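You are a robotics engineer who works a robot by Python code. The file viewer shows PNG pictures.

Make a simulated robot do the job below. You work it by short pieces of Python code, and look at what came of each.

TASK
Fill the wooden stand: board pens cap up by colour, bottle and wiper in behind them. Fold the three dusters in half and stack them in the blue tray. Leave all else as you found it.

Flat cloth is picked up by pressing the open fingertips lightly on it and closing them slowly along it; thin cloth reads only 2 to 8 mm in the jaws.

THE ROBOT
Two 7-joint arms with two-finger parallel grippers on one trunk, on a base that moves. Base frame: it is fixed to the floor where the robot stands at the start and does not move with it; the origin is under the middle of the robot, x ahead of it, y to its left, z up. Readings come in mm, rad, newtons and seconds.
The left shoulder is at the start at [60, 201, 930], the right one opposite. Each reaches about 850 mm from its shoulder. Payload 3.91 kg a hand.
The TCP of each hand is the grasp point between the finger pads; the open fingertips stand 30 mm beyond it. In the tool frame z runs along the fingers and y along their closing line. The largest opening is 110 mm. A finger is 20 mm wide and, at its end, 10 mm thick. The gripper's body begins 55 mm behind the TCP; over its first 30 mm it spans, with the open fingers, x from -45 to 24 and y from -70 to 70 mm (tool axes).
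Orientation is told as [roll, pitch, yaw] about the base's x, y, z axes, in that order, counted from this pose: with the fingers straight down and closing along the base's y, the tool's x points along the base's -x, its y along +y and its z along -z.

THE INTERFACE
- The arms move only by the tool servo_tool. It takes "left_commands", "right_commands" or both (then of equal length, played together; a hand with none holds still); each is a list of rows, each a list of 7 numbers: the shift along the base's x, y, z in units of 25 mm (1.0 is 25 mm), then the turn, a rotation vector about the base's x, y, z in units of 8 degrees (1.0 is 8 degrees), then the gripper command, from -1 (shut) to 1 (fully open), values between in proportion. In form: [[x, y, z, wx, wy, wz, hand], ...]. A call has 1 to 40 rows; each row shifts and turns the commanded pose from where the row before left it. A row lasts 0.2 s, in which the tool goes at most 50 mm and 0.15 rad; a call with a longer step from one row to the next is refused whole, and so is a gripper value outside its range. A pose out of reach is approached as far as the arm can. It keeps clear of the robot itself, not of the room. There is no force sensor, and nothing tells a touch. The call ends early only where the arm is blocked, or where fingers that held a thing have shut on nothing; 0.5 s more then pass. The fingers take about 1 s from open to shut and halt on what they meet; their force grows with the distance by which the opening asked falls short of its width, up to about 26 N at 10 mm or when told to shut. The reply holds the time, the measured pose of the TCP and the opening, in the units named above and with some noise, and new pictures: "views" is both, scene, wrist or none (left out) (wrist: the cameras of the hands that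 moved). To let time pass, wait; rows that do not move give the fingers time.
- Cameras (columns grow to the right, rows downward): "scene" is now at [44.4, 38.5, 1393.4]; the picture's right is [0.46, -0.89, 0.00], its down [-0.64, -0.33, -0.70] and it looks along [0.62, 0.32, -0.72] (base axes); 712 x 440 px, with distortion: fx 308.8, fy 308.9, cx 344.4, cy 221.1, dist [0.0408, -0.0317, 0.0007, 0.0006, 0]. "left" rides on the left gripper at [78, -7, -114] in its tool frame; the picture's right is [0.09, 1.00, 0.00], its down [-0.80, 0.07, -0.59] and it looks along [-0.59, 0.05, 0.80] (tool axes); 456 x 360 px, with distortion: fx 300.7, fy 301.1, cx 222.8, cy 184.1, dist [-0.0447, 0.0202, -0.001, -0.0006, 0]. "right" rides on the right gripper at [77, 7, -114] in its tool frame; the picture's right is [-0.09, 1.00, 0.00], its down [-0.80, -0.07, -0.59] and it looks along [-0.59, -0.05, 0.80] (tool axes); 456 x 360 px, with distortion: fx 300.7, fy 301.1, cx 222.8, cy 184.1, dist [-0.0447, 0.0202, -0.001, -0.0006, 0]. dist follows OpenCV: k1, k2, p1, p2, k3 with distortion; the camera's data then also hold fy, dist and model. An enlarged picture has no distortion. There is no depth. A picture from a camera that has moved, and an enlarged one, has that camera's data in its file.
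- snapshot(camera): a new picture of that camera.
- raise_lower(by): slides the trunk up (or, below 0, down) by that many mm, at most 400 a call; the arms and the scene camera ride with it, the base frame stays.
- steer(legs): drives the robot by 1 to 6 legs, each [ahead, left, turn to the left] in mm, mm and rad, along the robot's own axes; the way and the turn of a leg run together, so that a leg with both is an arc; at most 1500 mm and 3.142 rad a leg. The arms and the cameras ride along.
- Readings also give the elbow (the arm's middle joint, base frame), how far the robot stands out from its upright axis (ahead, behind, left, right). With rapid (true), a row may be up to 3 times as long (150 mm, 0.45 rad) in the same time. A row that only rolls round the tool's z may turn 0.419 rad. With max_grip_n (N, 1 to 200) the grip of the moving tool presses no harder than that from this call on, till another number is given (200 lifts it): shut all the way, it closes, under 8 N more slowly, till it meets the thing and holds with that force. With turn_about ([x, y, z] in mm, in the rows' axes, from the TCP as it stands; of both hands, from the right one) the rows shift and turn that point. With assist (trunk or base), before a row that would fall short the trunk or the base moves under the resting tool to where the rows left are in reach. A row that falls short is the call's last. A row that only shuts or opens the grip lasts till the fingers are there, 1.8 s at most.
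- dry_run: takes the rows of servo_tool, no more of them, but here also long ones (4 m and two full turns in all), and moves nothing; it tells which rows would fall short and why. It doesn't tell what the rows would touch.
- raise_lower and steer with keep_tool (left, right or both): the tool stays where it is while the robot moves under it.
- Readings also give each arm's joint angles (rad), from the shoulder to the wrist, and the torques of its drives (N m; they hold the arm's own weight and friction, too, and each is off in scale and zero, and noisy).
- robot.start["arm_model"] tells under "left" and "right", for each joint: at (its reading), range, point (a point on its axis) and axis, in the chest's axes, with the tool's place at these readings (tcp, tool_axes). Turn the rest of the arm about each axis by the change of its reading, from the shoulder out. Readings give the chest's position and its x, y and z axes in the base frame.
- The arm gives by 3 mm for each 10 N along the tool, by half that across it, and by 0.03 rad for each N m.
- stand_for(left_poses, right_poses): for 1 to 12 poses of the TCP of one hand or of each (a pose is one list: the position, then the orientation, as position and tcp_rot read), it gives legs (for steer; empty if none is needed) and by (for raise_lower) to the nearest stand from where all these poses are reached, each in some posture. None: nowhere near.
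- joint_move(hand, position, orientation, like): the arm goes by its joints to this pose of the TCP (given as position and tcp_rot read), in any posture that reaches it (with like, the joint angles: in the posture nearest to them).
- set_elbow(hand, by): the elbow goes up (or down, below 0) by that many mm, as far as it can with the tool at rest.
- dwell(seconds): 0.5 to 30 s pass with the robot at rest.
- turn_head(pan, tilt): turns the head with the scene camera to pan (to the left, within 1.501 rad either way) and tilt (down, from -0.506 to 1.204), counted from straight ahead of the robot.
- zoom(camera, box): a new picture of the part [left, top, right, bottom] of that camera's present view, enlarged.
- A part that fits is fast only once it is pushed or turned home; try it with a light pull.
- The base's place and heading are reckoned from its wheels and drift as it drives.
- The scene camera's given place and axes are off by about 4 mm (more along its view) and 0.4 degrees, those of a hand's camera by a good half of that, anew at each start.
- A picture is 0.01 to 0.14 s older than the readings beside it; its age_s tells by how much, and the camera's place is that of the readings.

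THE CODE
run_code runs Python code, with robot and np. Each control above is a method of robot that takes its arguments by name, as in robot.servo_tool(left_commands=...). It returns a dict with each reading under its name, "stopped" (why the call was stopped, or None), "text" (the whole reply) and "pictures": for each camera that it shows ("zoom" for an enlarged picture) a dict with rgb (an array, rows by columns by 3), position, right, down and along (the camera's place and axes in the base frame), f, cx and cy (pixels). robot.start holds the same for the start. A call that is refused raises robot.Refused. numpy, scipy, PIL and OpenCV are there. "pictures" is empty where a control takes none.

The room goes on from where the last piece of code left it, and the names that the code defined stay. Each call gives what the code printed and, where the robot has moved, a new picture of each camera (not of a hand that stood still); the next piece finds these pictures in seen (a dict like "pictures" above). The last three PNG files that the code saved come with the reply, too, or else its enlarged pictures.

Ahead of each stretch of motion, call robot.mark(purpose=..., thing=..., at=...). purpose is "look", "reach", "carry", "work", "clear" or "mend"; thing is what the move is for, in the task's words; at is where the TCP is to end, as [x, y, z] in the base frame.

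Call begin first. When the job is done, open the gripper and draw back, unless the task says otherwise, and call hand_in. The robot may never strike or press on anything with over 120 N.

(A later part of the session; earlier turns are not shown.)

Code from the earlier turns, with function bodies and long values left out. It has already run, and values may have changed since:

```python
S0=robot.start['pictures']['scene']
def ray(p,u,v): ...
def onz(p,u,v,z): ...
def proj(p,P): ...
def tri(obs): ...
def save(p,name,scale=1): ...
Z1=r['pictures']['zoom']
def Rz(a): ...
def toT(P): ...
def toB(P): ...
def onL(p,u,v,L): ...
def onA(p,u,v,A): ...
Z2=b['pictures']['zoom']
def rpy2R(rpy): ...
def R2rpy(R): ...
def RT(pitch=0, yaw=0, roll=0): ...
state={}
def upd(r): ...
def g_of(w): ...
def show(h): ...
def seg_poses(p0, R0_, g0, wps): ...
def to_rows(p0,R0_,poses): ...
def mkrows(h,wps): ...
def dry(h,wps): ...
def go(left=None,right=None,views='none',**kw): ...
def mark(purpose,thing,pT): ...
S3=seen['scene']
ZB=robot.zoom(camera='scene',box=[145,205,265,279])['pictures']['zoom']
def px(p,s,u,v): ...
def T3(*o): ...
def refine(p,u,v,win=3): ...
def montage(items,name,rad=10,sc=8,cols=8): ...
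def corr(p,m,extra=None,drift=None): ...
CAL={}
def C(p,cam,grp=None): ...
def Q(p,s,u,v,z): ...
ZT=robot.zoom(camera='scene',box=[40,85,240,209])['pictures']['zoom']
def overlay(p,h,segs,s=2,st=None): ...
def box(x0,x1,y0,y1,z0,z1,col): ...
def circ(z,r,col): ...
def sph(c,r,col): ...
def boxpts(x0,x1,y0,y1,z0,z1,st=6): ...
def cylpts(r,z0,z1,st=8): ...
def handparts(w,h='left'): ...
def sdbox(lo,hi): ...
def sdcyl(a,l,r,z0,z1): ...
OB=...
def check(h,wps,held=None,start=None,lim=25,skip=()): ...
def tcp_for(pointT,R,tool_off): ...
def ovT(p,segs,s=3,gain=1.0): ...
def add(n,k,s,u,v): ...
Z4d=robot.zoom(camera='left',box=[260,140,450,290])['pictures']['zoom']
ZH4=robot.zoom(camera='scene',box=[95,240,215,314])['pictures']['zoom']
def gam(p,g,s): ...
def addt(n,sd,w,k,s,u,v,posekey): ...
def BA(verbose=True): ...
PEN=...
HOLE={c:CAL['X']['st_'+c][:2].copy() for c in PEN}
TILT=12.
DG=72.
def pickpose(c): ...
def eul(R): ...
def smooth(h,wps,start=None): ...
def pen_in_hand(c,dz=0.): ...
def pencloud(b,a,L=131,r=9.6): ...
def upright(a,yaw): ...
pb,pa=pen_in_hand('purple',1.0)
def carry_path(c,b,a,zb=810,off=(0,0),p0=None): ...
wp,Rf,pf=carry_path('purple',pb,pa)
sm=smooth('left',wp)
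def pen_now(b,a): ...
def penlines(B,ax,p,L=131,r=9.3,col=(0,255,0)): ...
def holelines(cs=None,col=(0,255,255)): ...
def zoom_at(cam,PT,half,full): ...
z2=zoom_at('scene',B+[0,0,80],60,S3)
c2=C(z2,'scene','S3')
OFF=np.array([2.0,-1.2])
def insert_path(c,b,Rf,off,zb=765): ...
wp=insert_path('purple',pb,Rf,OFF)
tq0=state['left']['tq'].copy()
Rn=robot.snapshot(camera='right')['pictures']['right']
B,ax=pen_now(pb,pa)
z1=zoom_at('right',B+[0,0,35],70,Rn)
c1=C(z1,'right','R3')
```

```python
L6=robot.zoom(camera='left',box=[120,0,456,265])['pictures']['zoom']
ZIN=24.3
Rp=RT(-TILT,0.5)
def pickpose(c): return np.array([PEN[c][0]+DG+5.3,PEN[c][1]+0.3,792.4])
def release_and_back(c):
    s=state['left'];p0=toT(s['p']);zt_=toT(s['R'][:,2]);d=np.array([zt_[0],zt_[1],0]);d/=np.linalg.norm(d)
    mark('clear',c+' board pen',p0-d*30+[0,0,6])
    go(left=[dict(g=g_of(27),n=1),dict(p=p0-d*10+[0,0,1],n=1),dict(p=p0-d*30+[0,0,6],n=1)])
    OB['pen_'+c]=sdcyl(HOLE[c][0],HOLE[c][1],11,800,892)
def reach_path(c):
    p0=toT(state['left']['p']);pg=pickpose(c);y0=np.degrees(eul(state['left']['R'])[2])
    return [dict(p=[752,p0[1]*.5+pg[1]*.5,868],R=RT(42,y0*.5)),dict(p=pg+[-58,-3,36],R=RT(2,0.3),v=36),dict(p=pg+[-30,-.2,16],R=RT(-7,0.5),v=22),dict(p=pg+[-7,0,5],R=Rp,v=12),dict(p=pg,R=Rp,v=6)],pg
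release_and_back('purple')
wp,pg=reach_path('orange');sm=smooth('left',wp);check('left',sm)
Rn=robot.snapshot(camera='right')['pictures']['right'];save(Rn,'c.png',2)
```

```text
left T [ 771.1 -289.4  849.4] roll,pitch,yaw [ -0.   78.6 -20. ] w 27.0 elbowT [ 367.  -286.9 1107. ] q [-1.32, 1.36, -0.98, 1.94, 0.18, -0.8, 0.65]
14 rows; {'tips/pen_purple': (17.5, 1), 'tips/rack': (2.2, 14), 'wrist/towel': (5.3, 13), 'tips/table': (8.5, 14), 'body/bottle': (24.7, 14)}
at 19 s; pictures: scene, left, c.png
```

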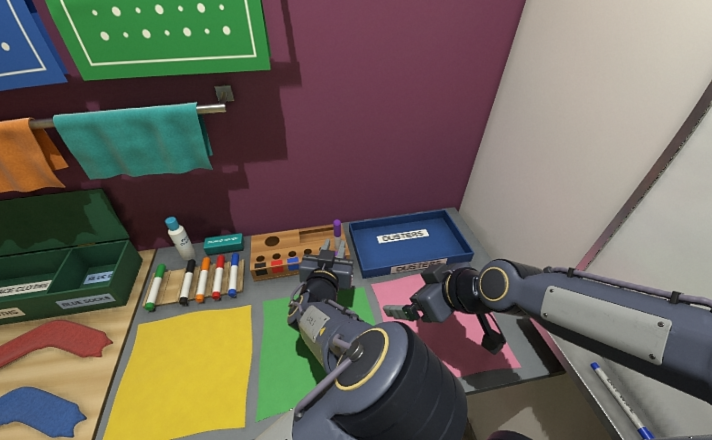

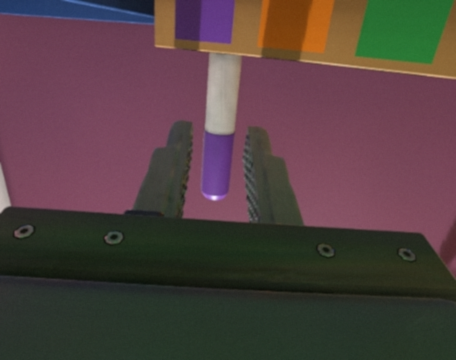

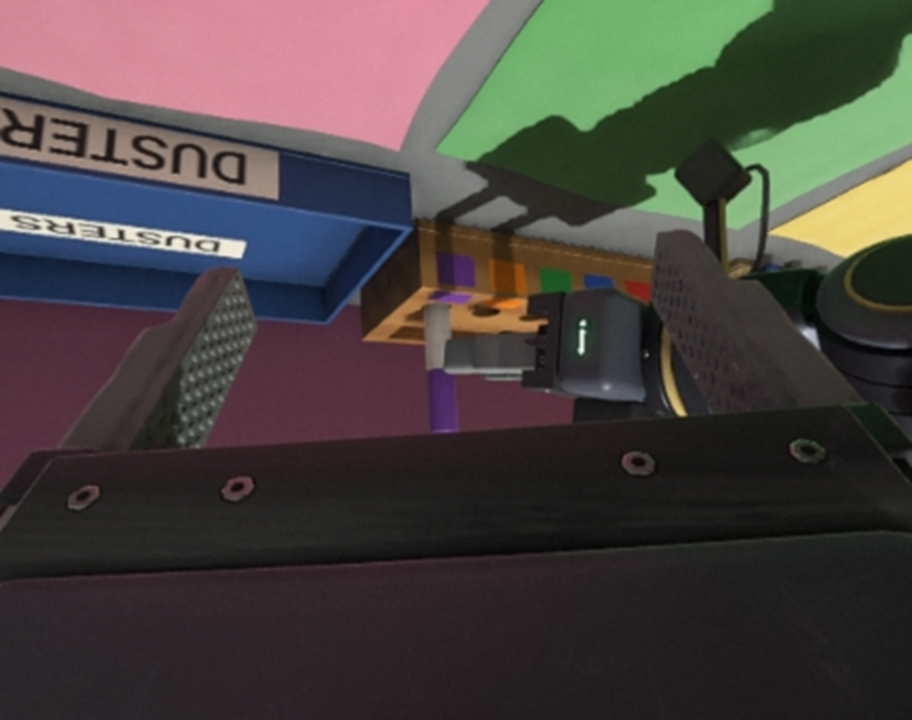

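```python
def pick(c):
    wp,pg=reach_path(c);sm=smooth('left',wp)
    mark('reach',c+' board pen',pg)
    rr=go(left=sm);tq=state['left']['tq'].copy()
    err=pg-toT(state['left']['p']);print('err',err)
    if rr['stopped'] or np.abs(err).max()>3: return False
    go(left=[dict(g=-1,n=1)],max_grip_n=18);print(tq,state['left']['tq'])
    return 15<state['left']['w']<20
ok=pick('orange');print(ok)
```

```text
left T [827.5  39.3 792.7] roll,pitch,yaw [  0.1 -12.1   0.4] w 26.7 elbowT [ 573.6   35.5 1093. ] q [-0.05, 1.05, -0.21, 0.84, -0.18, 1.46, -0.01]
err [-0.5 -0.7 -0.3]
left T [827.4  38.9 792.3] roll,pitch,yaw [  0.  -12.2   0.4] w 17.1 elbowT [ 573.6   35.5 1093. ] q [-0.05, 1.05, -0.21, 0.84, -0.18, 1.46, -0.01]
[ -8.4 -14.    0.9  -5.1   0.2  -0.    0. ] [ -7.5 -13.6   0.9  -4.9   0.1   0.1   0. ]
True
at 24 s; pictures: scene, left
```

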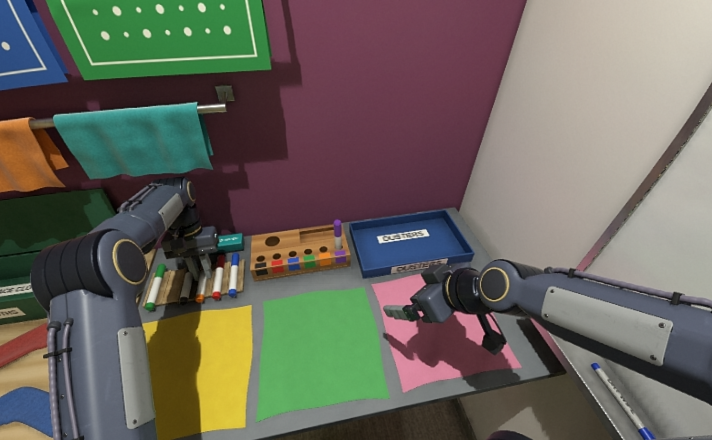

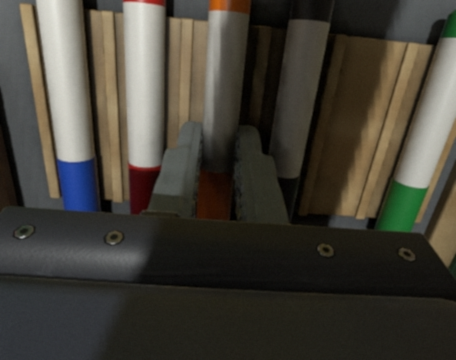

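```python
def carry(c):
    global pb,pa,Rf
    pb,pa=pen_in_hand(c,3.3)
    wp,Rf,pf=carry_path(c,pb,pa,zb=808,off=(0,-0.3));sm=smooth('left',wp)
    check('left',sm,held=pencloud(pb,pa),lim=12)
    mark('carry',c+' board pen',pf+[0,0,-45])
    rr=go(left=sm)
    B,ax=pen_now(pb,pa);print(B,ax*100,HOLE[c])
    Rn=robot.snapshot(camera='right')['pictures']['right']
    z1=zoom_at('right',B+[0,0,8],36,Rn);z2=zoom_at('scene',B+[0,0,65],60,S3)
    c1=C(z1,'right','R3');c2=C(z2,'scene','S3')
    save(ovT(c1,penlines(B,ax,c1)+holelines(),2,1.3),'a.png');save(ovT(c2,penlines(B,ax,c2,L=130)+holelines(),2,1.3),'b.png')
carry('orange')
```

```text
16 rows; {'tips/table': (11.4, 1), 'tips/rack': (5.1, 1), 'wrist/towel': (4.7, 1), 'held/table': (8.9, 1), 'held/rack': (2.9, 1), 'tips/pen_purple': (8.7, 16), 'held/stand': (8.0, 16)}
left T [ 799.7 -261.2  885.9] roll,pitch,yaw [  0.6  77.8 -17.7] w 17.1 elbowT [ 384.9 -254.2 1143. ] q [-1.25, 1.22, -1.01, 1.91, 0.08, -0.71, 0.6]
[ 821.9 -267.9  808.2] [ -0.1  -0.2 100. ] [ 821.6 -267.1]
at 29 s; pictures: scene, left, a.png, b.png
```

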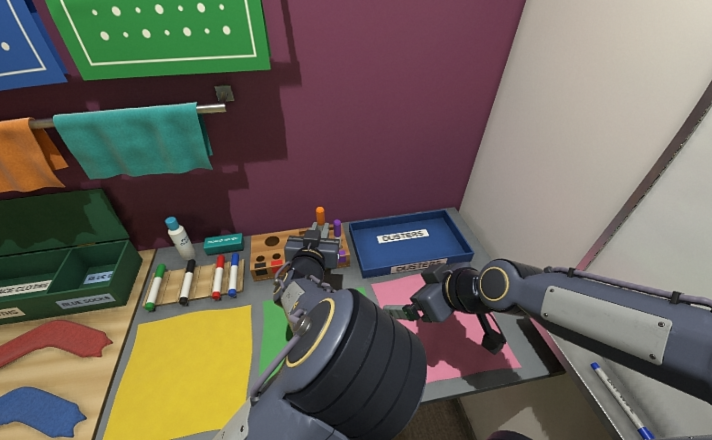

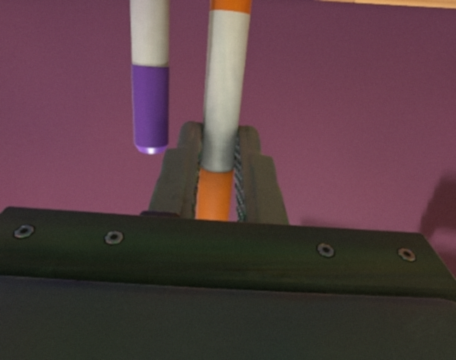

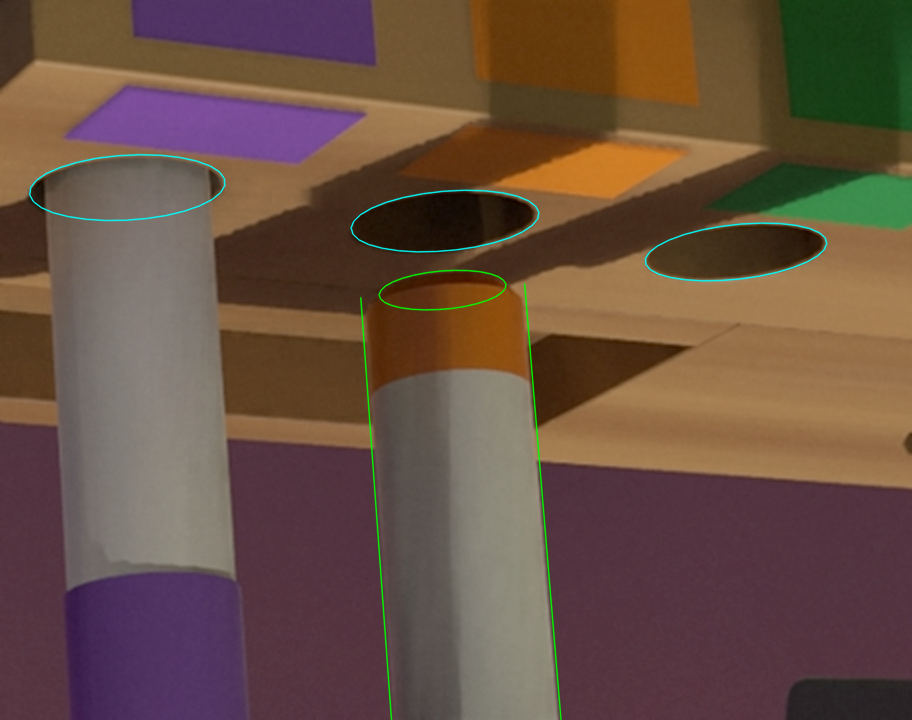

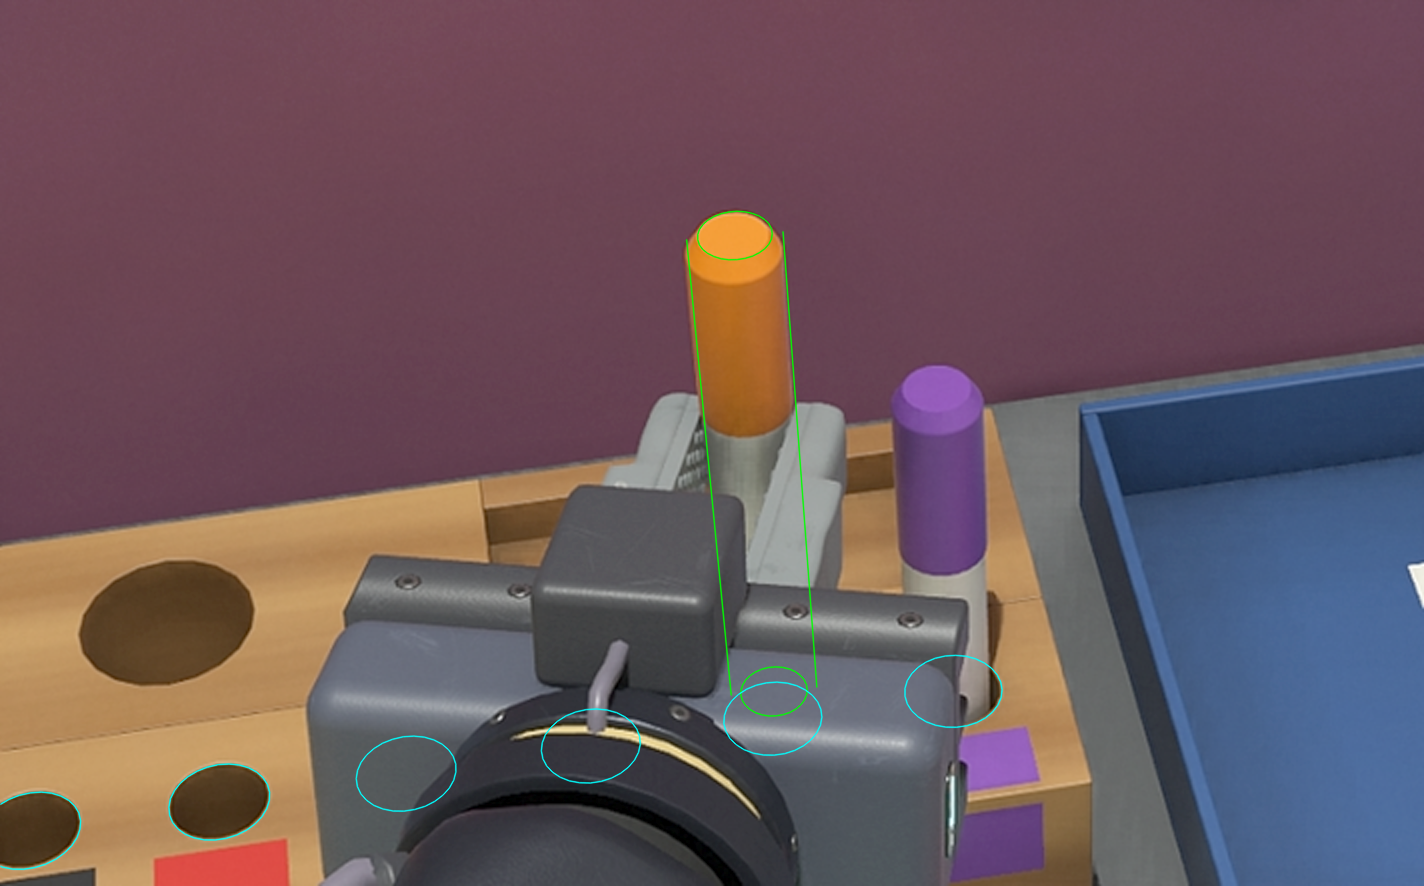

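```python
def put(c,off=(0,0)):
    wp=insert_path(c,pb,Rf,np.array(off),zb=763);tq0=state['left']['tq'].copy()
    rr=go(left=wp);B,ax=pen_now(pb,pa);print(tq0,state['left']['tq'],B)
    if rr['stopped'] or B[2]>766 or abs(state['left']['tq'][5]-tq0[5])>0.6: print('CHECK');return False
    release_and_back(c);return True
if put('orange'):
    wp,pg=reach_path('green');sm=smooth('left',wp);check('left',sm);dry('left',sm)
```

```text
left T [ 798.9 -259.9  840.7] roll,pitch,yaw [  0.4  77.8 -17.1] w 17.1 elbowT [ 400.2 -274.7 1108. ] q [-1.21, 1.35, -0.97, 1.9, 0.17, -0.8, 0.62]
[ -4.5 -11.2  -2.9  -3.8   0.5  -0.7   0. ] [ -4.1 -11.8  -3.1  -2.    0.6  -0.7   0. ] [ 821.2 -266.5  763. ]
left T [ 769.9 -251.9  846.8] roll,pitch,yaw [  0.4  77.8 -17.1] w 27.0 elbowT [ 382.2 -273.7 1120. ] q [-1.27, 1.31, -0.97, 2.01, 0.18, -0.84, 0.61]
15 rows; {'tips/pen_orange': (17.1, 1), 'tips/rack': (2.2, 15), 'wrist/towel': (5.5, 14), 'tips/table': (8.5, 15), 'body/gbox': (6.1, 15), 'body/bottle': (23.8, 15)}
every row is in reach
at 32 s; pictures: scene, left
```

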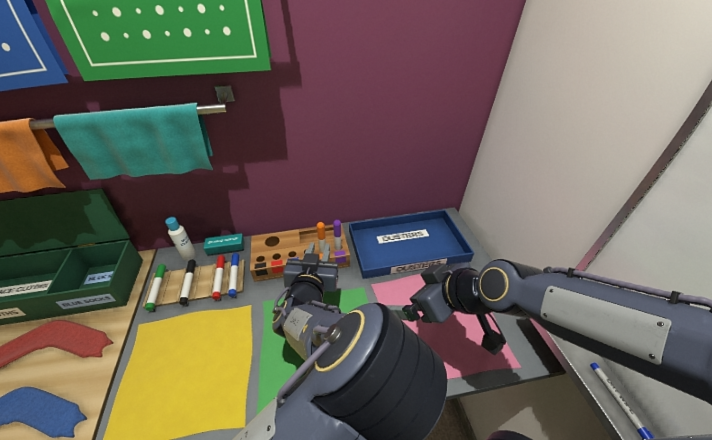

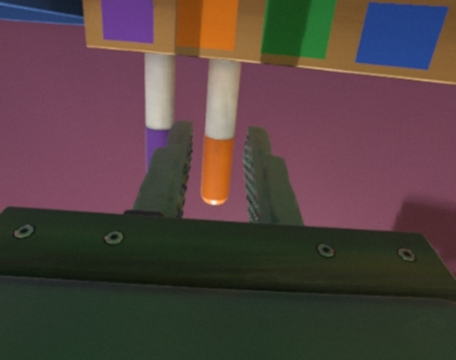

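```python
c4=C(Z4d,'left','L4')
bf=Q(c4,1.5,1043-684,47,751);print('box front bottom',bf, onA(*px(c4,1.5,1245-684,328),bf[0]+2))
cH4=C(ZH4,'scene','S4');print(Q(cH4,2,372,778,751),Q(cH4,2,465,510,751))
print('lid corner',T3(px(C(ZT,'scene','S3'),2,462,733),(corr(S0,CAL['m']['scene'],CAL['g']['S0'],CAL['d']),309,103)))
```

```text
box front bottom [780.9 215.2 751. ] [782.9 216.7 828. ]
[780.8 215.1 751. ] [847.4 216.6 751. ]
lid corner (array([958. , 220. , 970.5]), [0.6, 0.6])
at 32 s; pictures: none, as the robot has not moved
```

```python
OB['gbox']=sdbox([779,214,750],[960,700,832])
if pick('green'): carry('green')
```

```text
left T [826.4 150.7 792.7] roll,pitch,yaw [ -0.  -11.8   0.6] w 26.7 elbowT [ 568.8   97.1 1070. ] q [0.17, 1.05, -0.1, 0.69, -0.3, 1.53, -0.16]
err [-0.1 -1.2 -0.3]
left T [827.2 150.8 792.5] roll,pitch,yaw [ -0.2 -11.8   0.7] w 17.1 elbowT [ 568.8   97.1 1068. ] q [0.18, 1.06, -0.1, 0.68, -0.29, 1.53, -0.17]
[ -8.2 -14.8   1.4  -4.6   0.2   0.1   0. ] [ -8.9 -13.9   1.7  -4.4   0.5   0.2   0. ]
16 rows; {'tips/table': (11.8, 1), 'tips/rack': (5.5, 1), 'wrist/towel': (5.3, 1), 'held/table': (9.1, 1), 'held/rack': (3.1, 1), 'tips/pen_orange': (8.9, 16), 'held/stand': (8.0, 16)}
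left T [ 798.5 -222.2  885.6] roll,pitch,yaw [  1.2  77.8 -15.1] w 16.8 elbowT [ 416.3 -196.9 1179. ] q [-1.1, 1.04, -0.84, 1.97, 0.17, -0.77, 0.31]
[ 820.8 -227.3  807.3] [  0.6  -0.6 100. ] [ 821.4 -227.2]
at 42 s; pictures: scene, left, a.png, b.png
```

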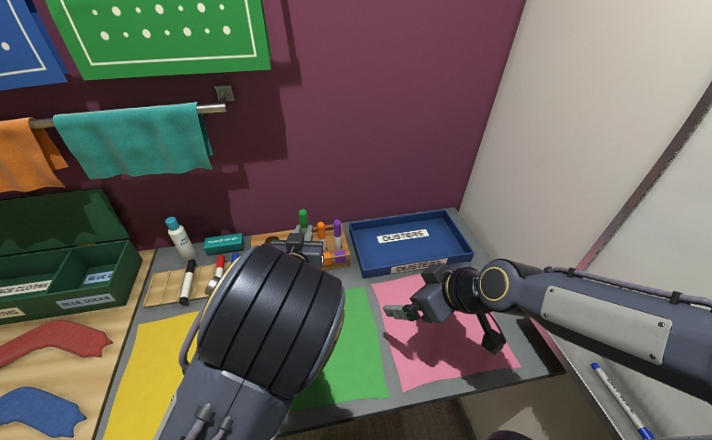

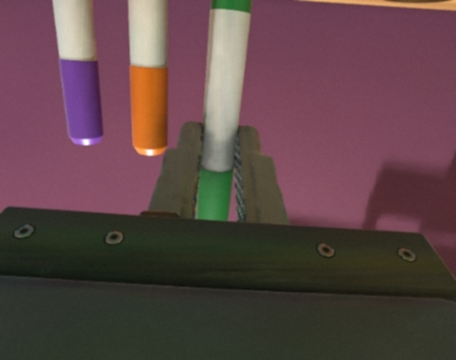

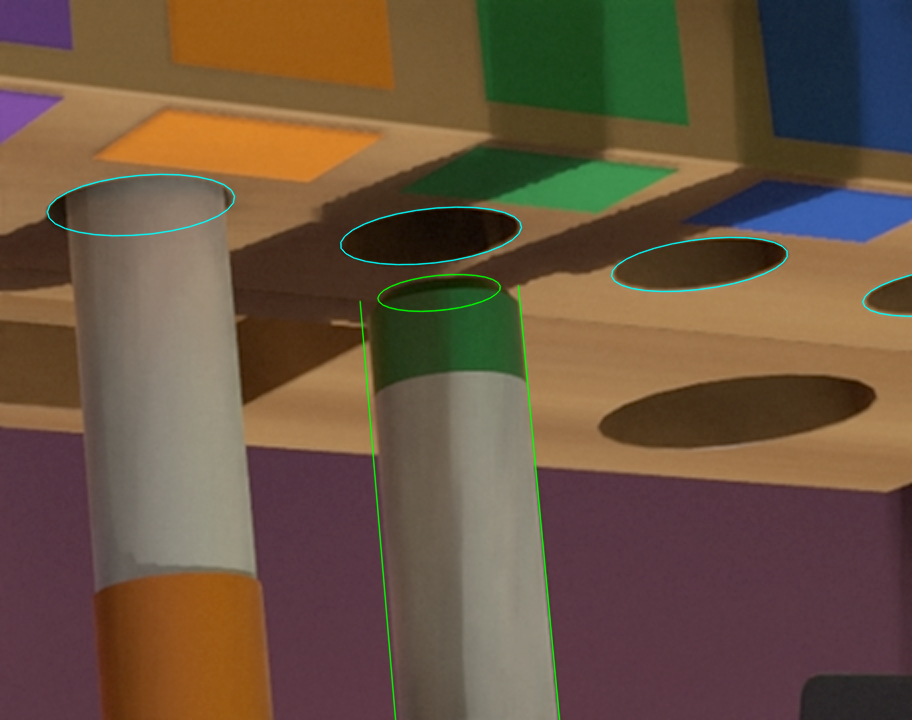

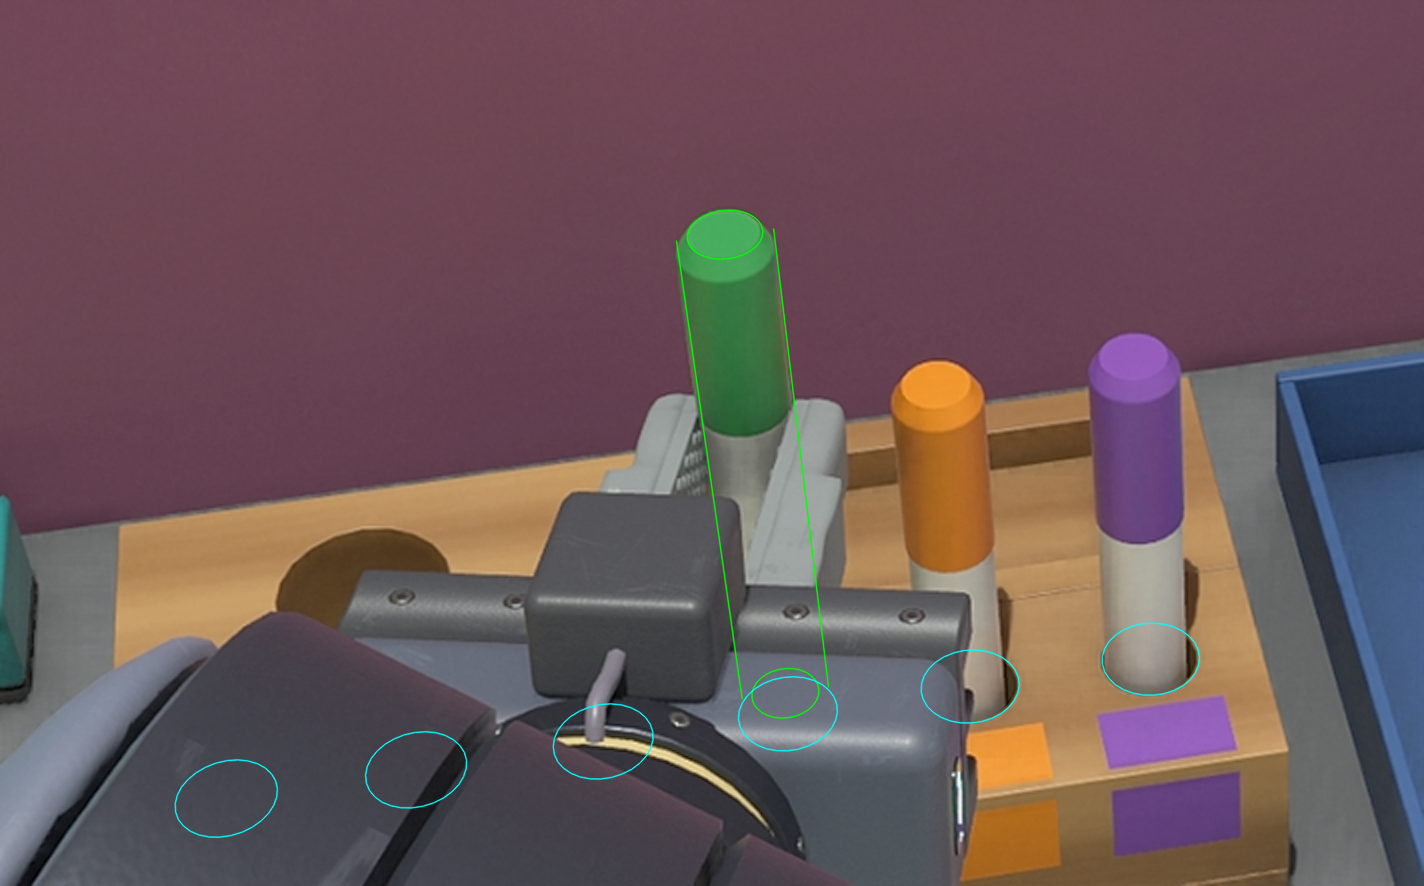

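```python
if put('green',(0.3,-0.4)):
    wp,pg=reach_path('blue');sm=smooth('left',wp);check('left',sm)
    wp,Rf_,pf=carry_path('blue',pb,pa,zb=808,p0=pg);st=dict(p=toB(pg),R=Rp,g=-1,w=17)
    check('left',smooth('left',wp,st),held=pencloud(pb,pa),start=st)
```

```text
left T [ 798.8 -221.6  841.2] roll,pitch,yaw [ -1.   78.3 -12.9] w 16.8 elbowT [ 440.2 -217.7 1146. ] q [-1.04, 1.17, -0.8, 1.96, 0.21, -0.89, 0.35]
[ -4.8 -10.4  -1.5  -3.1   0.3  -0.9   0. ] [ -4.7 -11.2  -1.7  -3.    0.4  -0.9   0.1] [ 821.6 -227.5  763.1]
left T [ 769.6 -214.7  847.7] roll,pitch,yaw [ -0.7  78.2 -13.2] w 27.0 elbowT [ 424.2 -214.3 1160. ] q [-1.09, 1.12, -0.8, 2.07, 0.22, -0.93, 0.34]
14 rows; {'tips/pen_green': (15.4, 1), 'tips/stand': (19.4, 10), 'fingers/stand': (18.3, 14), 'tips/rack': (2.2, 14), 'wrist/towel': (5.2, 13), 'tips/table': (8.5, 14)}
15 rows; {'tips/table': (11.6, 1), 'tips/rack': (5.3, 1), 'fingers/stand': (23.3, 1), 'wrist/towel': (4.9, 1), 'held/table': (9.1, 1), 'held/rack': (3.1, 1), 'held/stand': (8.0, 15), 'tips/pen_green': (9.6, 15), 'held/pen_green': (19.5, 15), 'fingers/pen_green': (22.0, 15)}
at 45 s; pictures: scene, left
```

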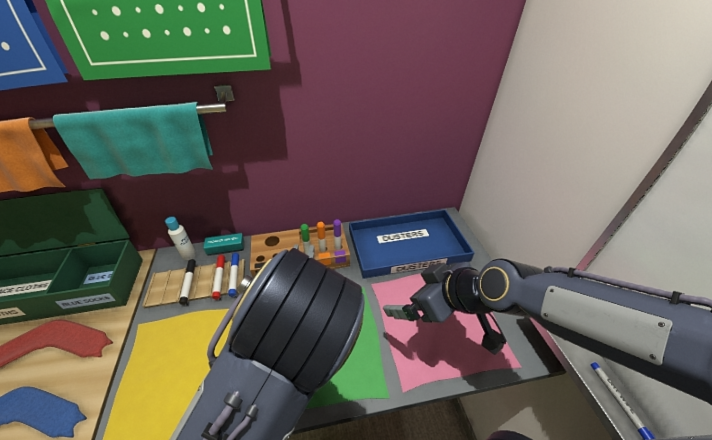

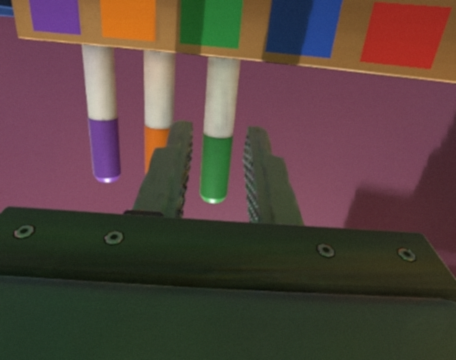

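```python
if pick('blue'): carry('blue')
```

```text
left T [826.9 -34.5 792.7] roll,pitch,yaw [ -0.1 -12.    0.4] w 27.0 elbowT [ 573.   -33.5 1098. ] q [-0.27, 1.11, -0.48, 0.86, 0.09, 1.44, 0.01]
err [ 0.6 -0.6 -0.3]
left T [826.7 -34.5 792.5] roll,pitch,yaw [ -0.3 -11.9   0.4] w 16.8 elbowT [ 573.   -33.5 1098. ] q [-0.27, 1.11, -0.48, 0.87, 0.09, 1.44, 0.0]
[ -7.9 -13.3   0.3  -5.6   0.1  -0.1   0. ] [ -8.8 -13.8   0.1  -4.8   0.1  -0.2   0.1]
15 rows; {'tips/table': (11.7, 1), 'tips/rack': (5.4, 1), 'wrist/towel': (5.5, 1), 'held/table': (9.0, 1), 'held/rack': (3.0, 1), 'held/stand': (8.0, 15), 'tips/pen_green': (9.4, 15)}
left T [ 798.8 -184.4  884.1] roll,pitch,yaw [  0.2  78.2 -11.1] w 16.8 elbowT [ 426.5 -182.7 1183. ] q [-1.05, 1.02, -0.85, 2.02, 0.15, -0.82, 0.31]
[ 822.  -188.8  807.7] [ -0.2  -0.  100. ] [ 821.3 -187.3]
at 53 s; pictures: scene, left, a.png, b.png
```

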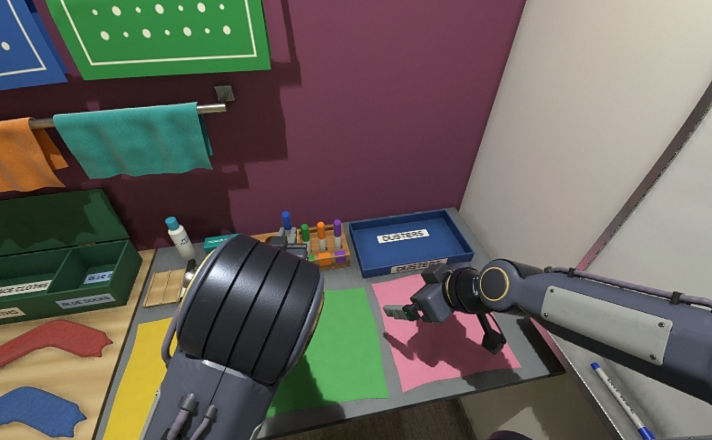

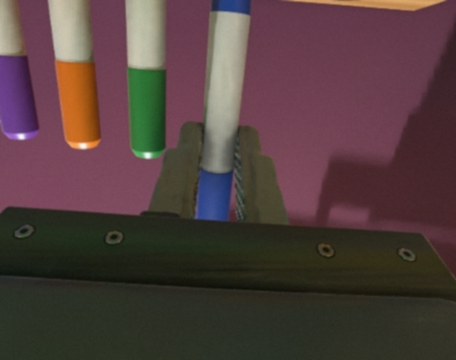

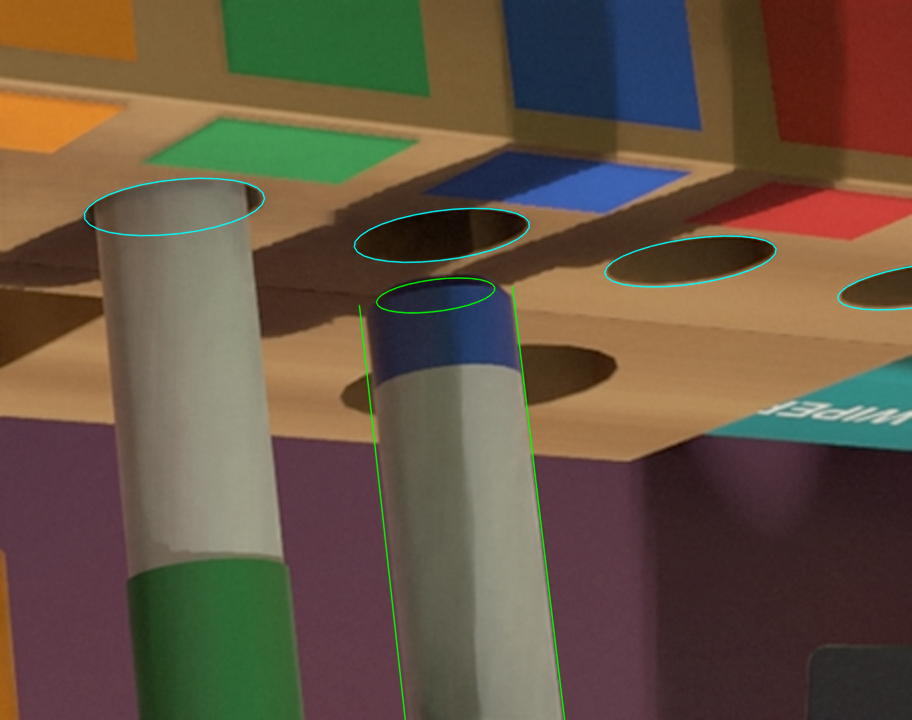

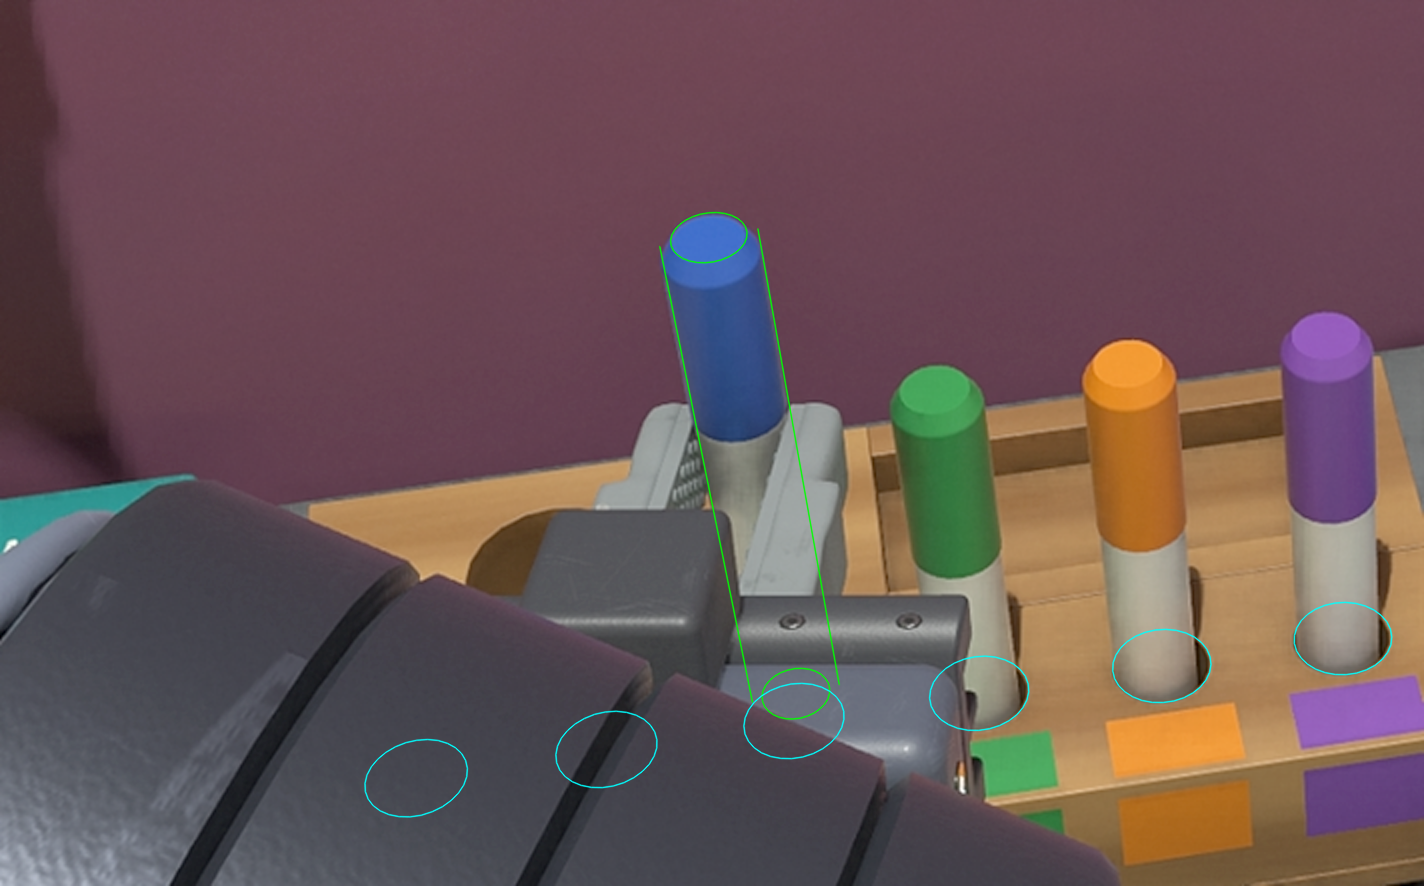

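```python
if put('blue',(0.3,-0.6)):
    wp,pg=reach_path('red');check('left',smooth('left',wp))
    if pick('red'): carry('red')
```

```text
left T [ 798.8 -182.5  839.3] roll,pitch,yaw [  0.2  78.2 -11.5] w 16.8 elbowT [ 453.  -202.4 1150. ] q [-0.99, 1.14, -0.81, 2.01, 0.17, -0.94, 0.35]
[ -4.3 -10.   -1.4  -3.6   0.4  -0.9   0. ] [ -5.3 -10.4  -1.4  -2.9   0.5  -0.9  -0. ] [ 822.  -187.1  762.9]
left T [ 769.  -176.4  845.2] roll,pitch,yaw [  0.6  78.  -11.9] w 27.0 elbowT [ 438.  -199.4 1163. ] q [-1.03, 1.1, -0.81, 2.12, 0.19, -0.99, 0.34]
14 rows; {'tips/pen_blue': (15.0, 1), 'tips/rack': (2.2, 14), 'wrist/towel': (5.2, 13), 'tips/table': (8.5, 14)}
left T [827.1   0.9 792.8] roll,pitch,yaw [  0.4 -11.8   0.7] w 27.0 elbowT [ 574.1  -10.2 1099. ] q [-0.2, 1.08, -0.43, 0.87, 0.02, 1.44, -0.02]
err [ 0.1  0.8 -0.4]
left T [827.9   0.2 792.7] roll,pitch,yaw [  0.3 -12.    0.7] w 17.1 elbowT [ 574.1  -10.2 1097. ] q [-0.2, 1.09, -0.43, 0.86, 0.02, 1.44, -0.02]
[ -8.5 -14.7   0.4  -5.2   0.1   0.1   0. ] [ -8.7 -14.7   0.6  -5.3   0.1   0.1   0.1]
15 rows; {'tips/table': (11.8, 1), 'tips/rack': (5.5, 1), 'wrist/towel': (4.2, 1), 'held/table': (8.9, 1), 'held/rack': (2.9, 1), 'held/stand': (8.0, 15), 'tips/pen_blue': (9.6, 15)}
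left T [ 797.3 -144.5  885.8] roll,pitch,yaw [-1.  78.1 -7.1] w 16.8 elbowT [ 432.4 -168.9 1188. ] q [-1.01, 0.98, -0.89, 2.07, 0.11, -0.85, 0.33]
[ 820.8 -148.2  807.9] [ -0.2   0.4 100. ] [ 821.  -147.5]
at 64 s; pictures: scene, left, a.png, b.png
```

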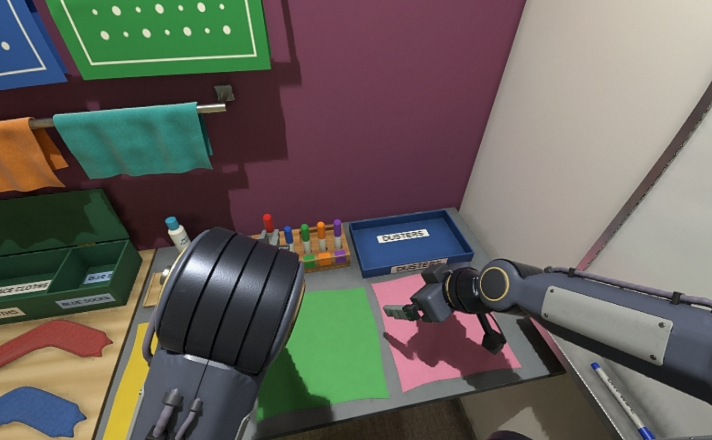

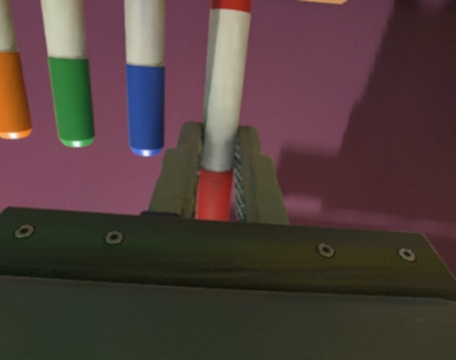

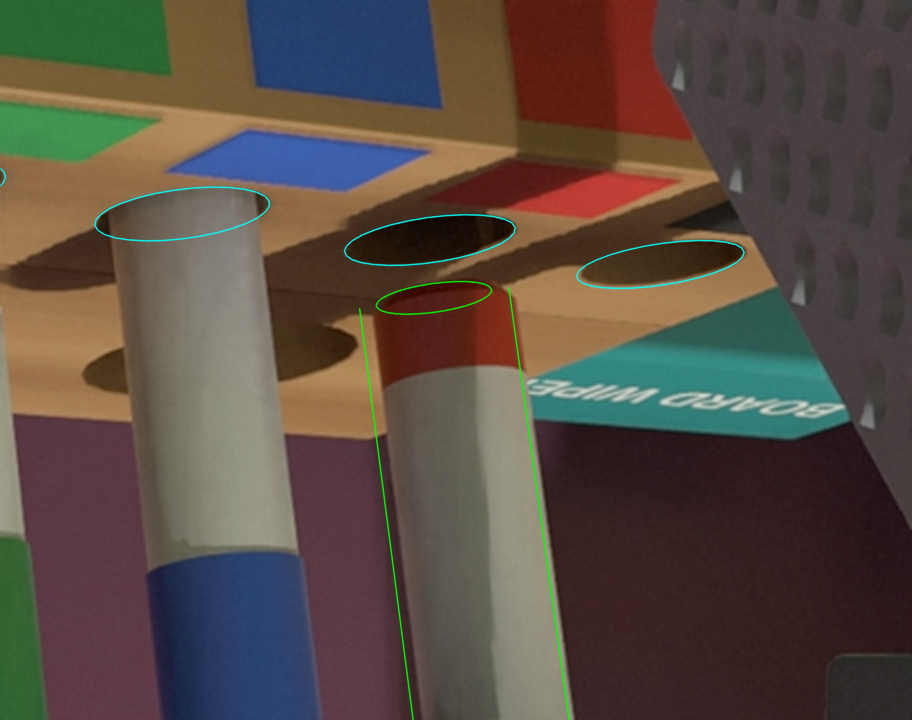

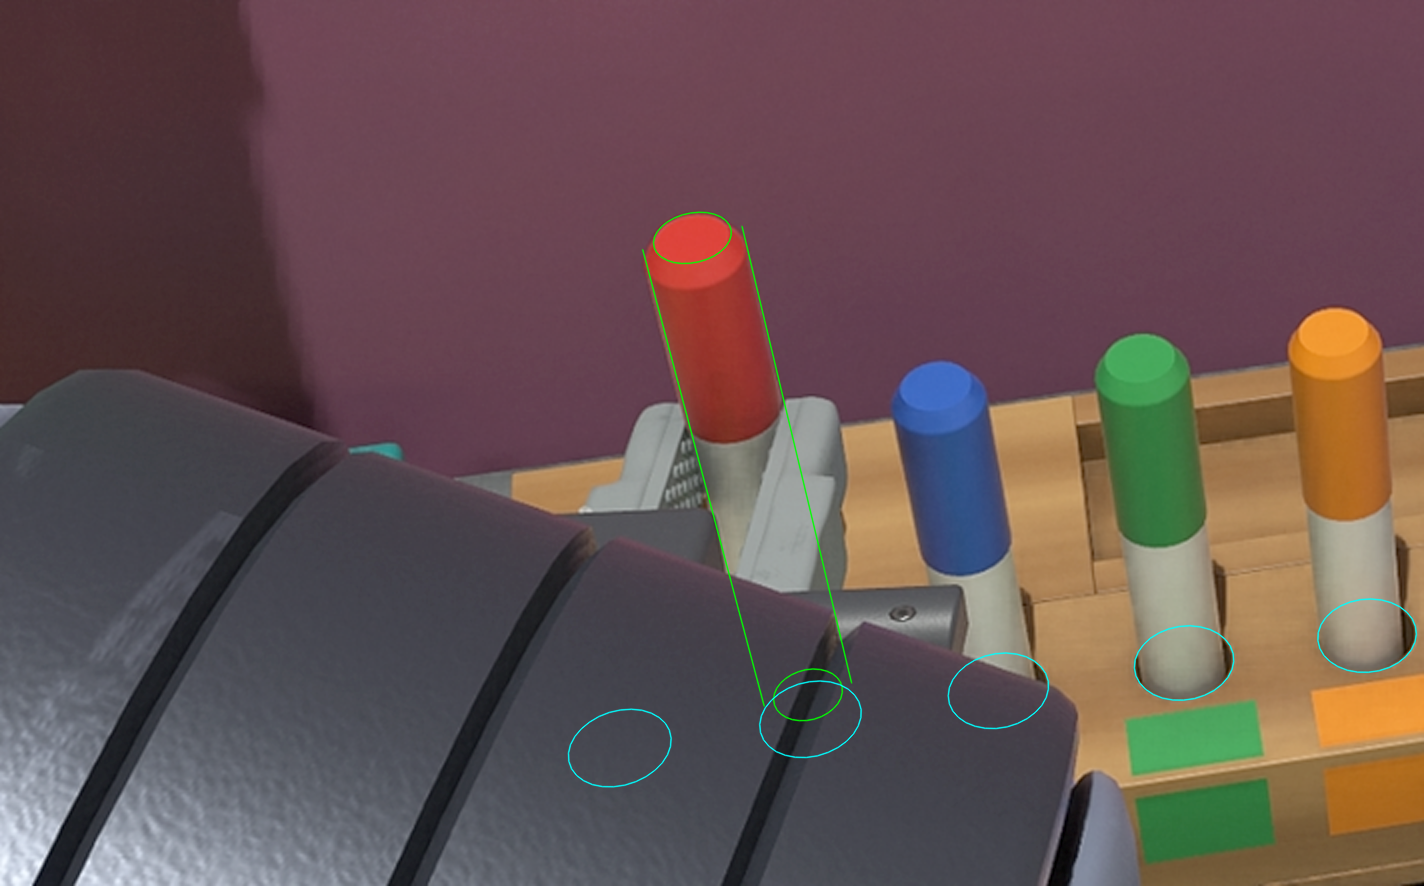

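```python
if put('red',(0.7,-1.1)):
    wp,pg=reach_path('black');check('left',smooth('left',wp))
    if pick('black'): carry('black')
```

```text
left T [ 797.9 -144.8  840.9] roll,pitch,yaw [ 1.6 78.  -9.6] w 16.8 elbowT [ 461.8 -186.6 1156. ] q [-0.94, 1.1, -0.83, 2.05, 0.16, -0.96, 0.35]
[-4.8 -9.4 -1.3 -3.2  0.3 -0.9  0. ] [ -5.7 -10.7  -1.7  -2.4   0.4  -0.8  -0. ] [ 821.4 -147.7  762.9]
left T [ 767.9 -141.2  847.3] roll,pitch,yaw [ 1.7 78.  -9.7] w 27.0 elbowT [ 445.4 -189.5 1166.1] q [-1.0, 1.07, -0.85, 2.16, 0.17, -1.01, 0.36]
14 rows; {'tips/pen_red': (14.9, 1), 'tips/rack': (2.2, 14), 'wrist/towel': (5.4, 13), 'tips/table': (8.5, 14), 'body/bottle': (11.7, 14), 'body/bcap': (11.4, 14)}
left T [826.8  75.6 792.7] roll,pitch,yaw [ -0.1 -12.    0.5] w 27.0 elbowT [ 571.9   47.1 1091. ] q [-0.01, 1.04, -0.26, 0.81, -0.14, 1.46, -0.09]
err [-0.1 -0.  -0.3]
left T [826.8  75.7 792.4] roll,pitch,yaw [ -0.  -12.1   0.5] w 17.1 elbowT [ 572.8   46.7 1090. ] q [-0.01, 1.04, -0.26, 0.81, -0.14, 1.47, -0.09]
[ -7.6 -14.    0.8  -4.9   0.   -0.1  -0. ] [ -7.7 -13.5   0.6  -4.7   0.1   0.1   0. ]
15 rows; {'tips/table': (11.6, 1), 'tips/rack': (5.3, 1), 'wrist/towel': (5.2, 1), 'held/table': (8.9, 1), 'held/rack': (2.9, 1), 'held/stand': (8.0, 15), 'tips/pen_red': (9.9, 15)}
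left T [ 798.  -105.8  884.4] roll,pitch,yaw [ 0.3 77.7 -5.3] w 17.1 elbowT [ 441.1 -160.7 1189. ] q [-0.97, 0.97, -0.94, 2.1, 0.07, -0.87, 0.37]
[ 821.  -107.7  806.9] [  0.4  -0.1 100. ] [ 820.8 -107.5]
at 75 s; pictures: scene, left, a.png, b.png
```

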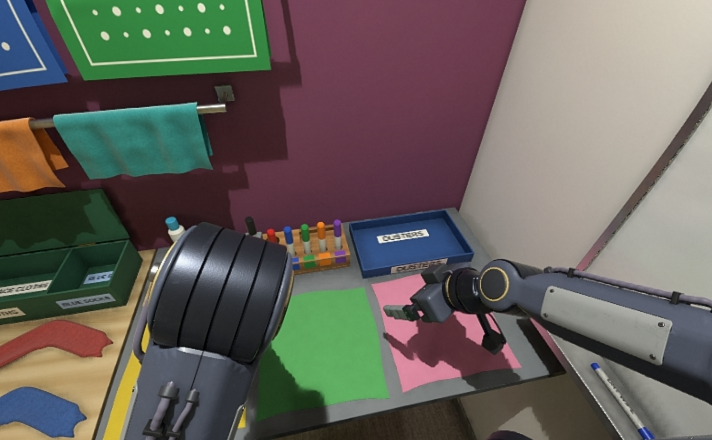

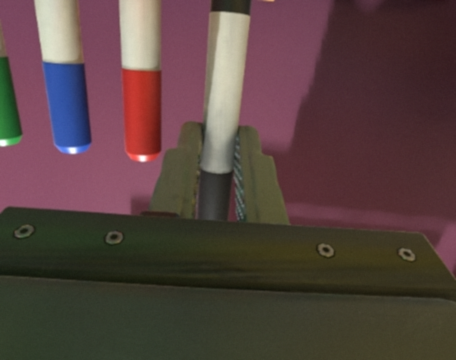

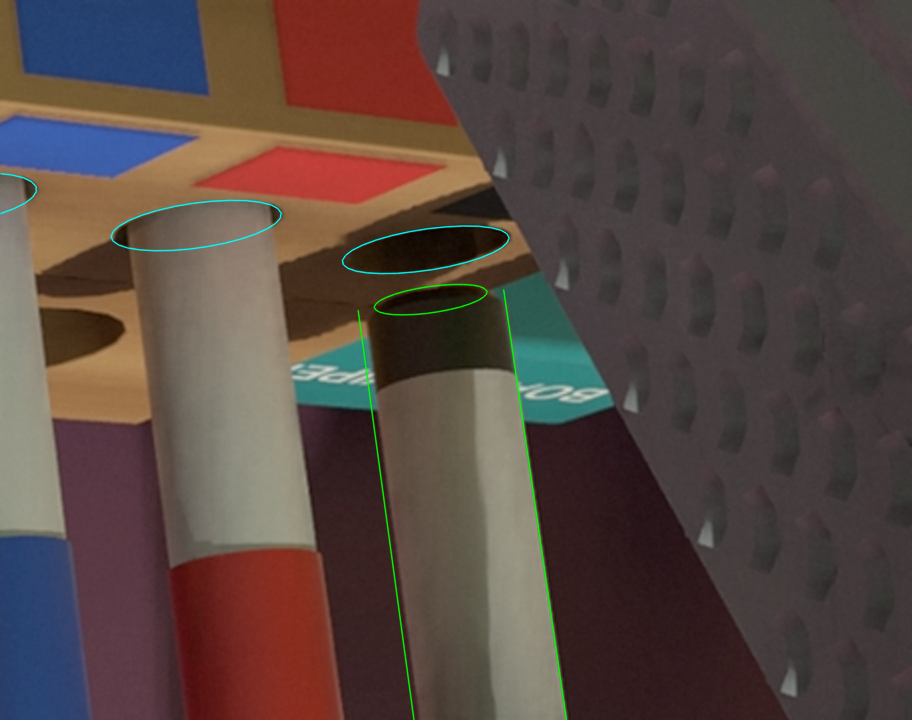

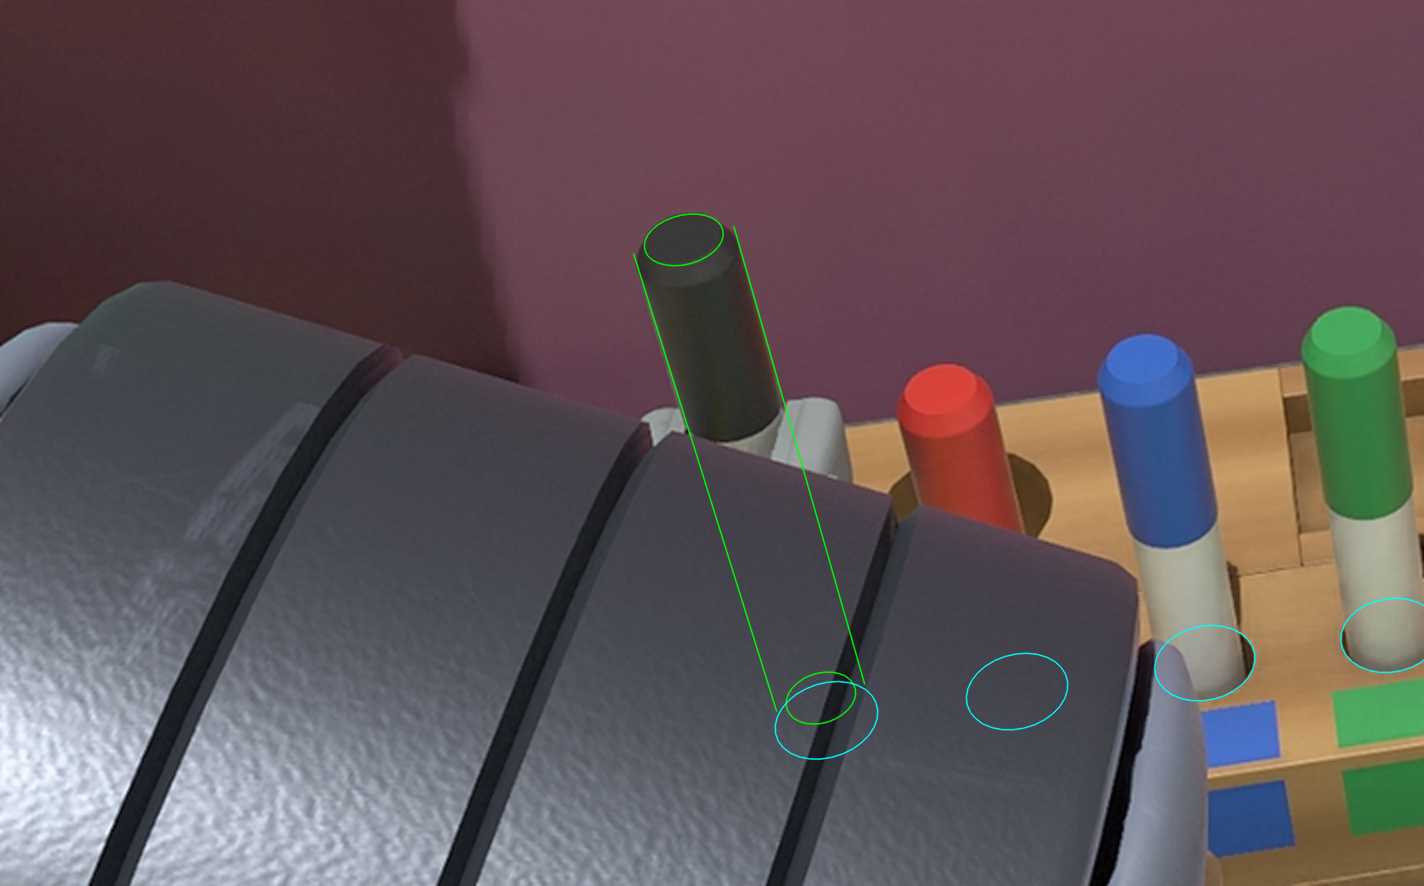

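```python
put('black',(0.3,-0.8))
cZB=C(ZB,'scene','S3');cZ1=corr(Z1,CAL['m']['scene'],CAL['g']['S0'],CAL['d']);cZ2=corr(Z2,CAL['m']['scene'],CAL['g']['S1'],CAL['d'])
print('bottle top',T3(px(cZB,2,307,177),(cZ1,195,71),(cZ2,176,51)))
def cyl_lines(a,l,r,z0,z1,p,col=(0,255,0)):
    B=np.array([a,l,z0]);v=np.cross([0,0,1],B-toT(p['position']));v/=np.linalg.norm(v)
    return [([B+s*r*v,B+s*r*v+[0,0,z1-z0]],col) for s in(-1,1)]+[([[a+r*np.cos(t),l+r*np.sin(t),z] for t in np.linspace(0,2*np.pi,40)],col) for z in(z0,z1)]
def boxT(a0,a1,l0,l1,z0,z1,col=(255,255,0)): return box(a0,a1,l0,l1,z0,z1,col)
segs=cyl_lines(915.6,95.3,18,751,851,cZB)+cyl_lines(915.6,95.3,12,857,882,cZB)+boxT(904,943,-51,47.5,751,782)
save(ovT(cZB,segs,2,1.4),'a.png')
```

```text
left T [ 797.5 -105.6  841. ] roll,pitch,yaw [ 0.2 78.2 -5.2] w 17.1 elbowT [ 470.8 -180.6 1154. ] q [-0.9, 1.1, -0.89, 2.09, 0.12, -0.99, 0.41]
[-5.5 -9.4 -1.4 -3.8  0.3 -0.8 -0. ] [-6.2 -9.8 -1.6 -2.1  0.6 -0.9  0. ] [ 821.1 -107.6  763.7]
left T [ 767.4 -103.6  847.3] roll,pitch,yaw [ 0.3 78.1 -5.4] w 27.0 elbowT [ 455.9 -179.8 1166. ] q [-0.95, 1.06, -0.89, 2.19, 0.13, -1.04, 0.39]
bottle top (array([916.3,  94.4, 882.7]), [0.5, 0.8, 1.1])
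at 79 s; pictures: scene, left, a.png
```

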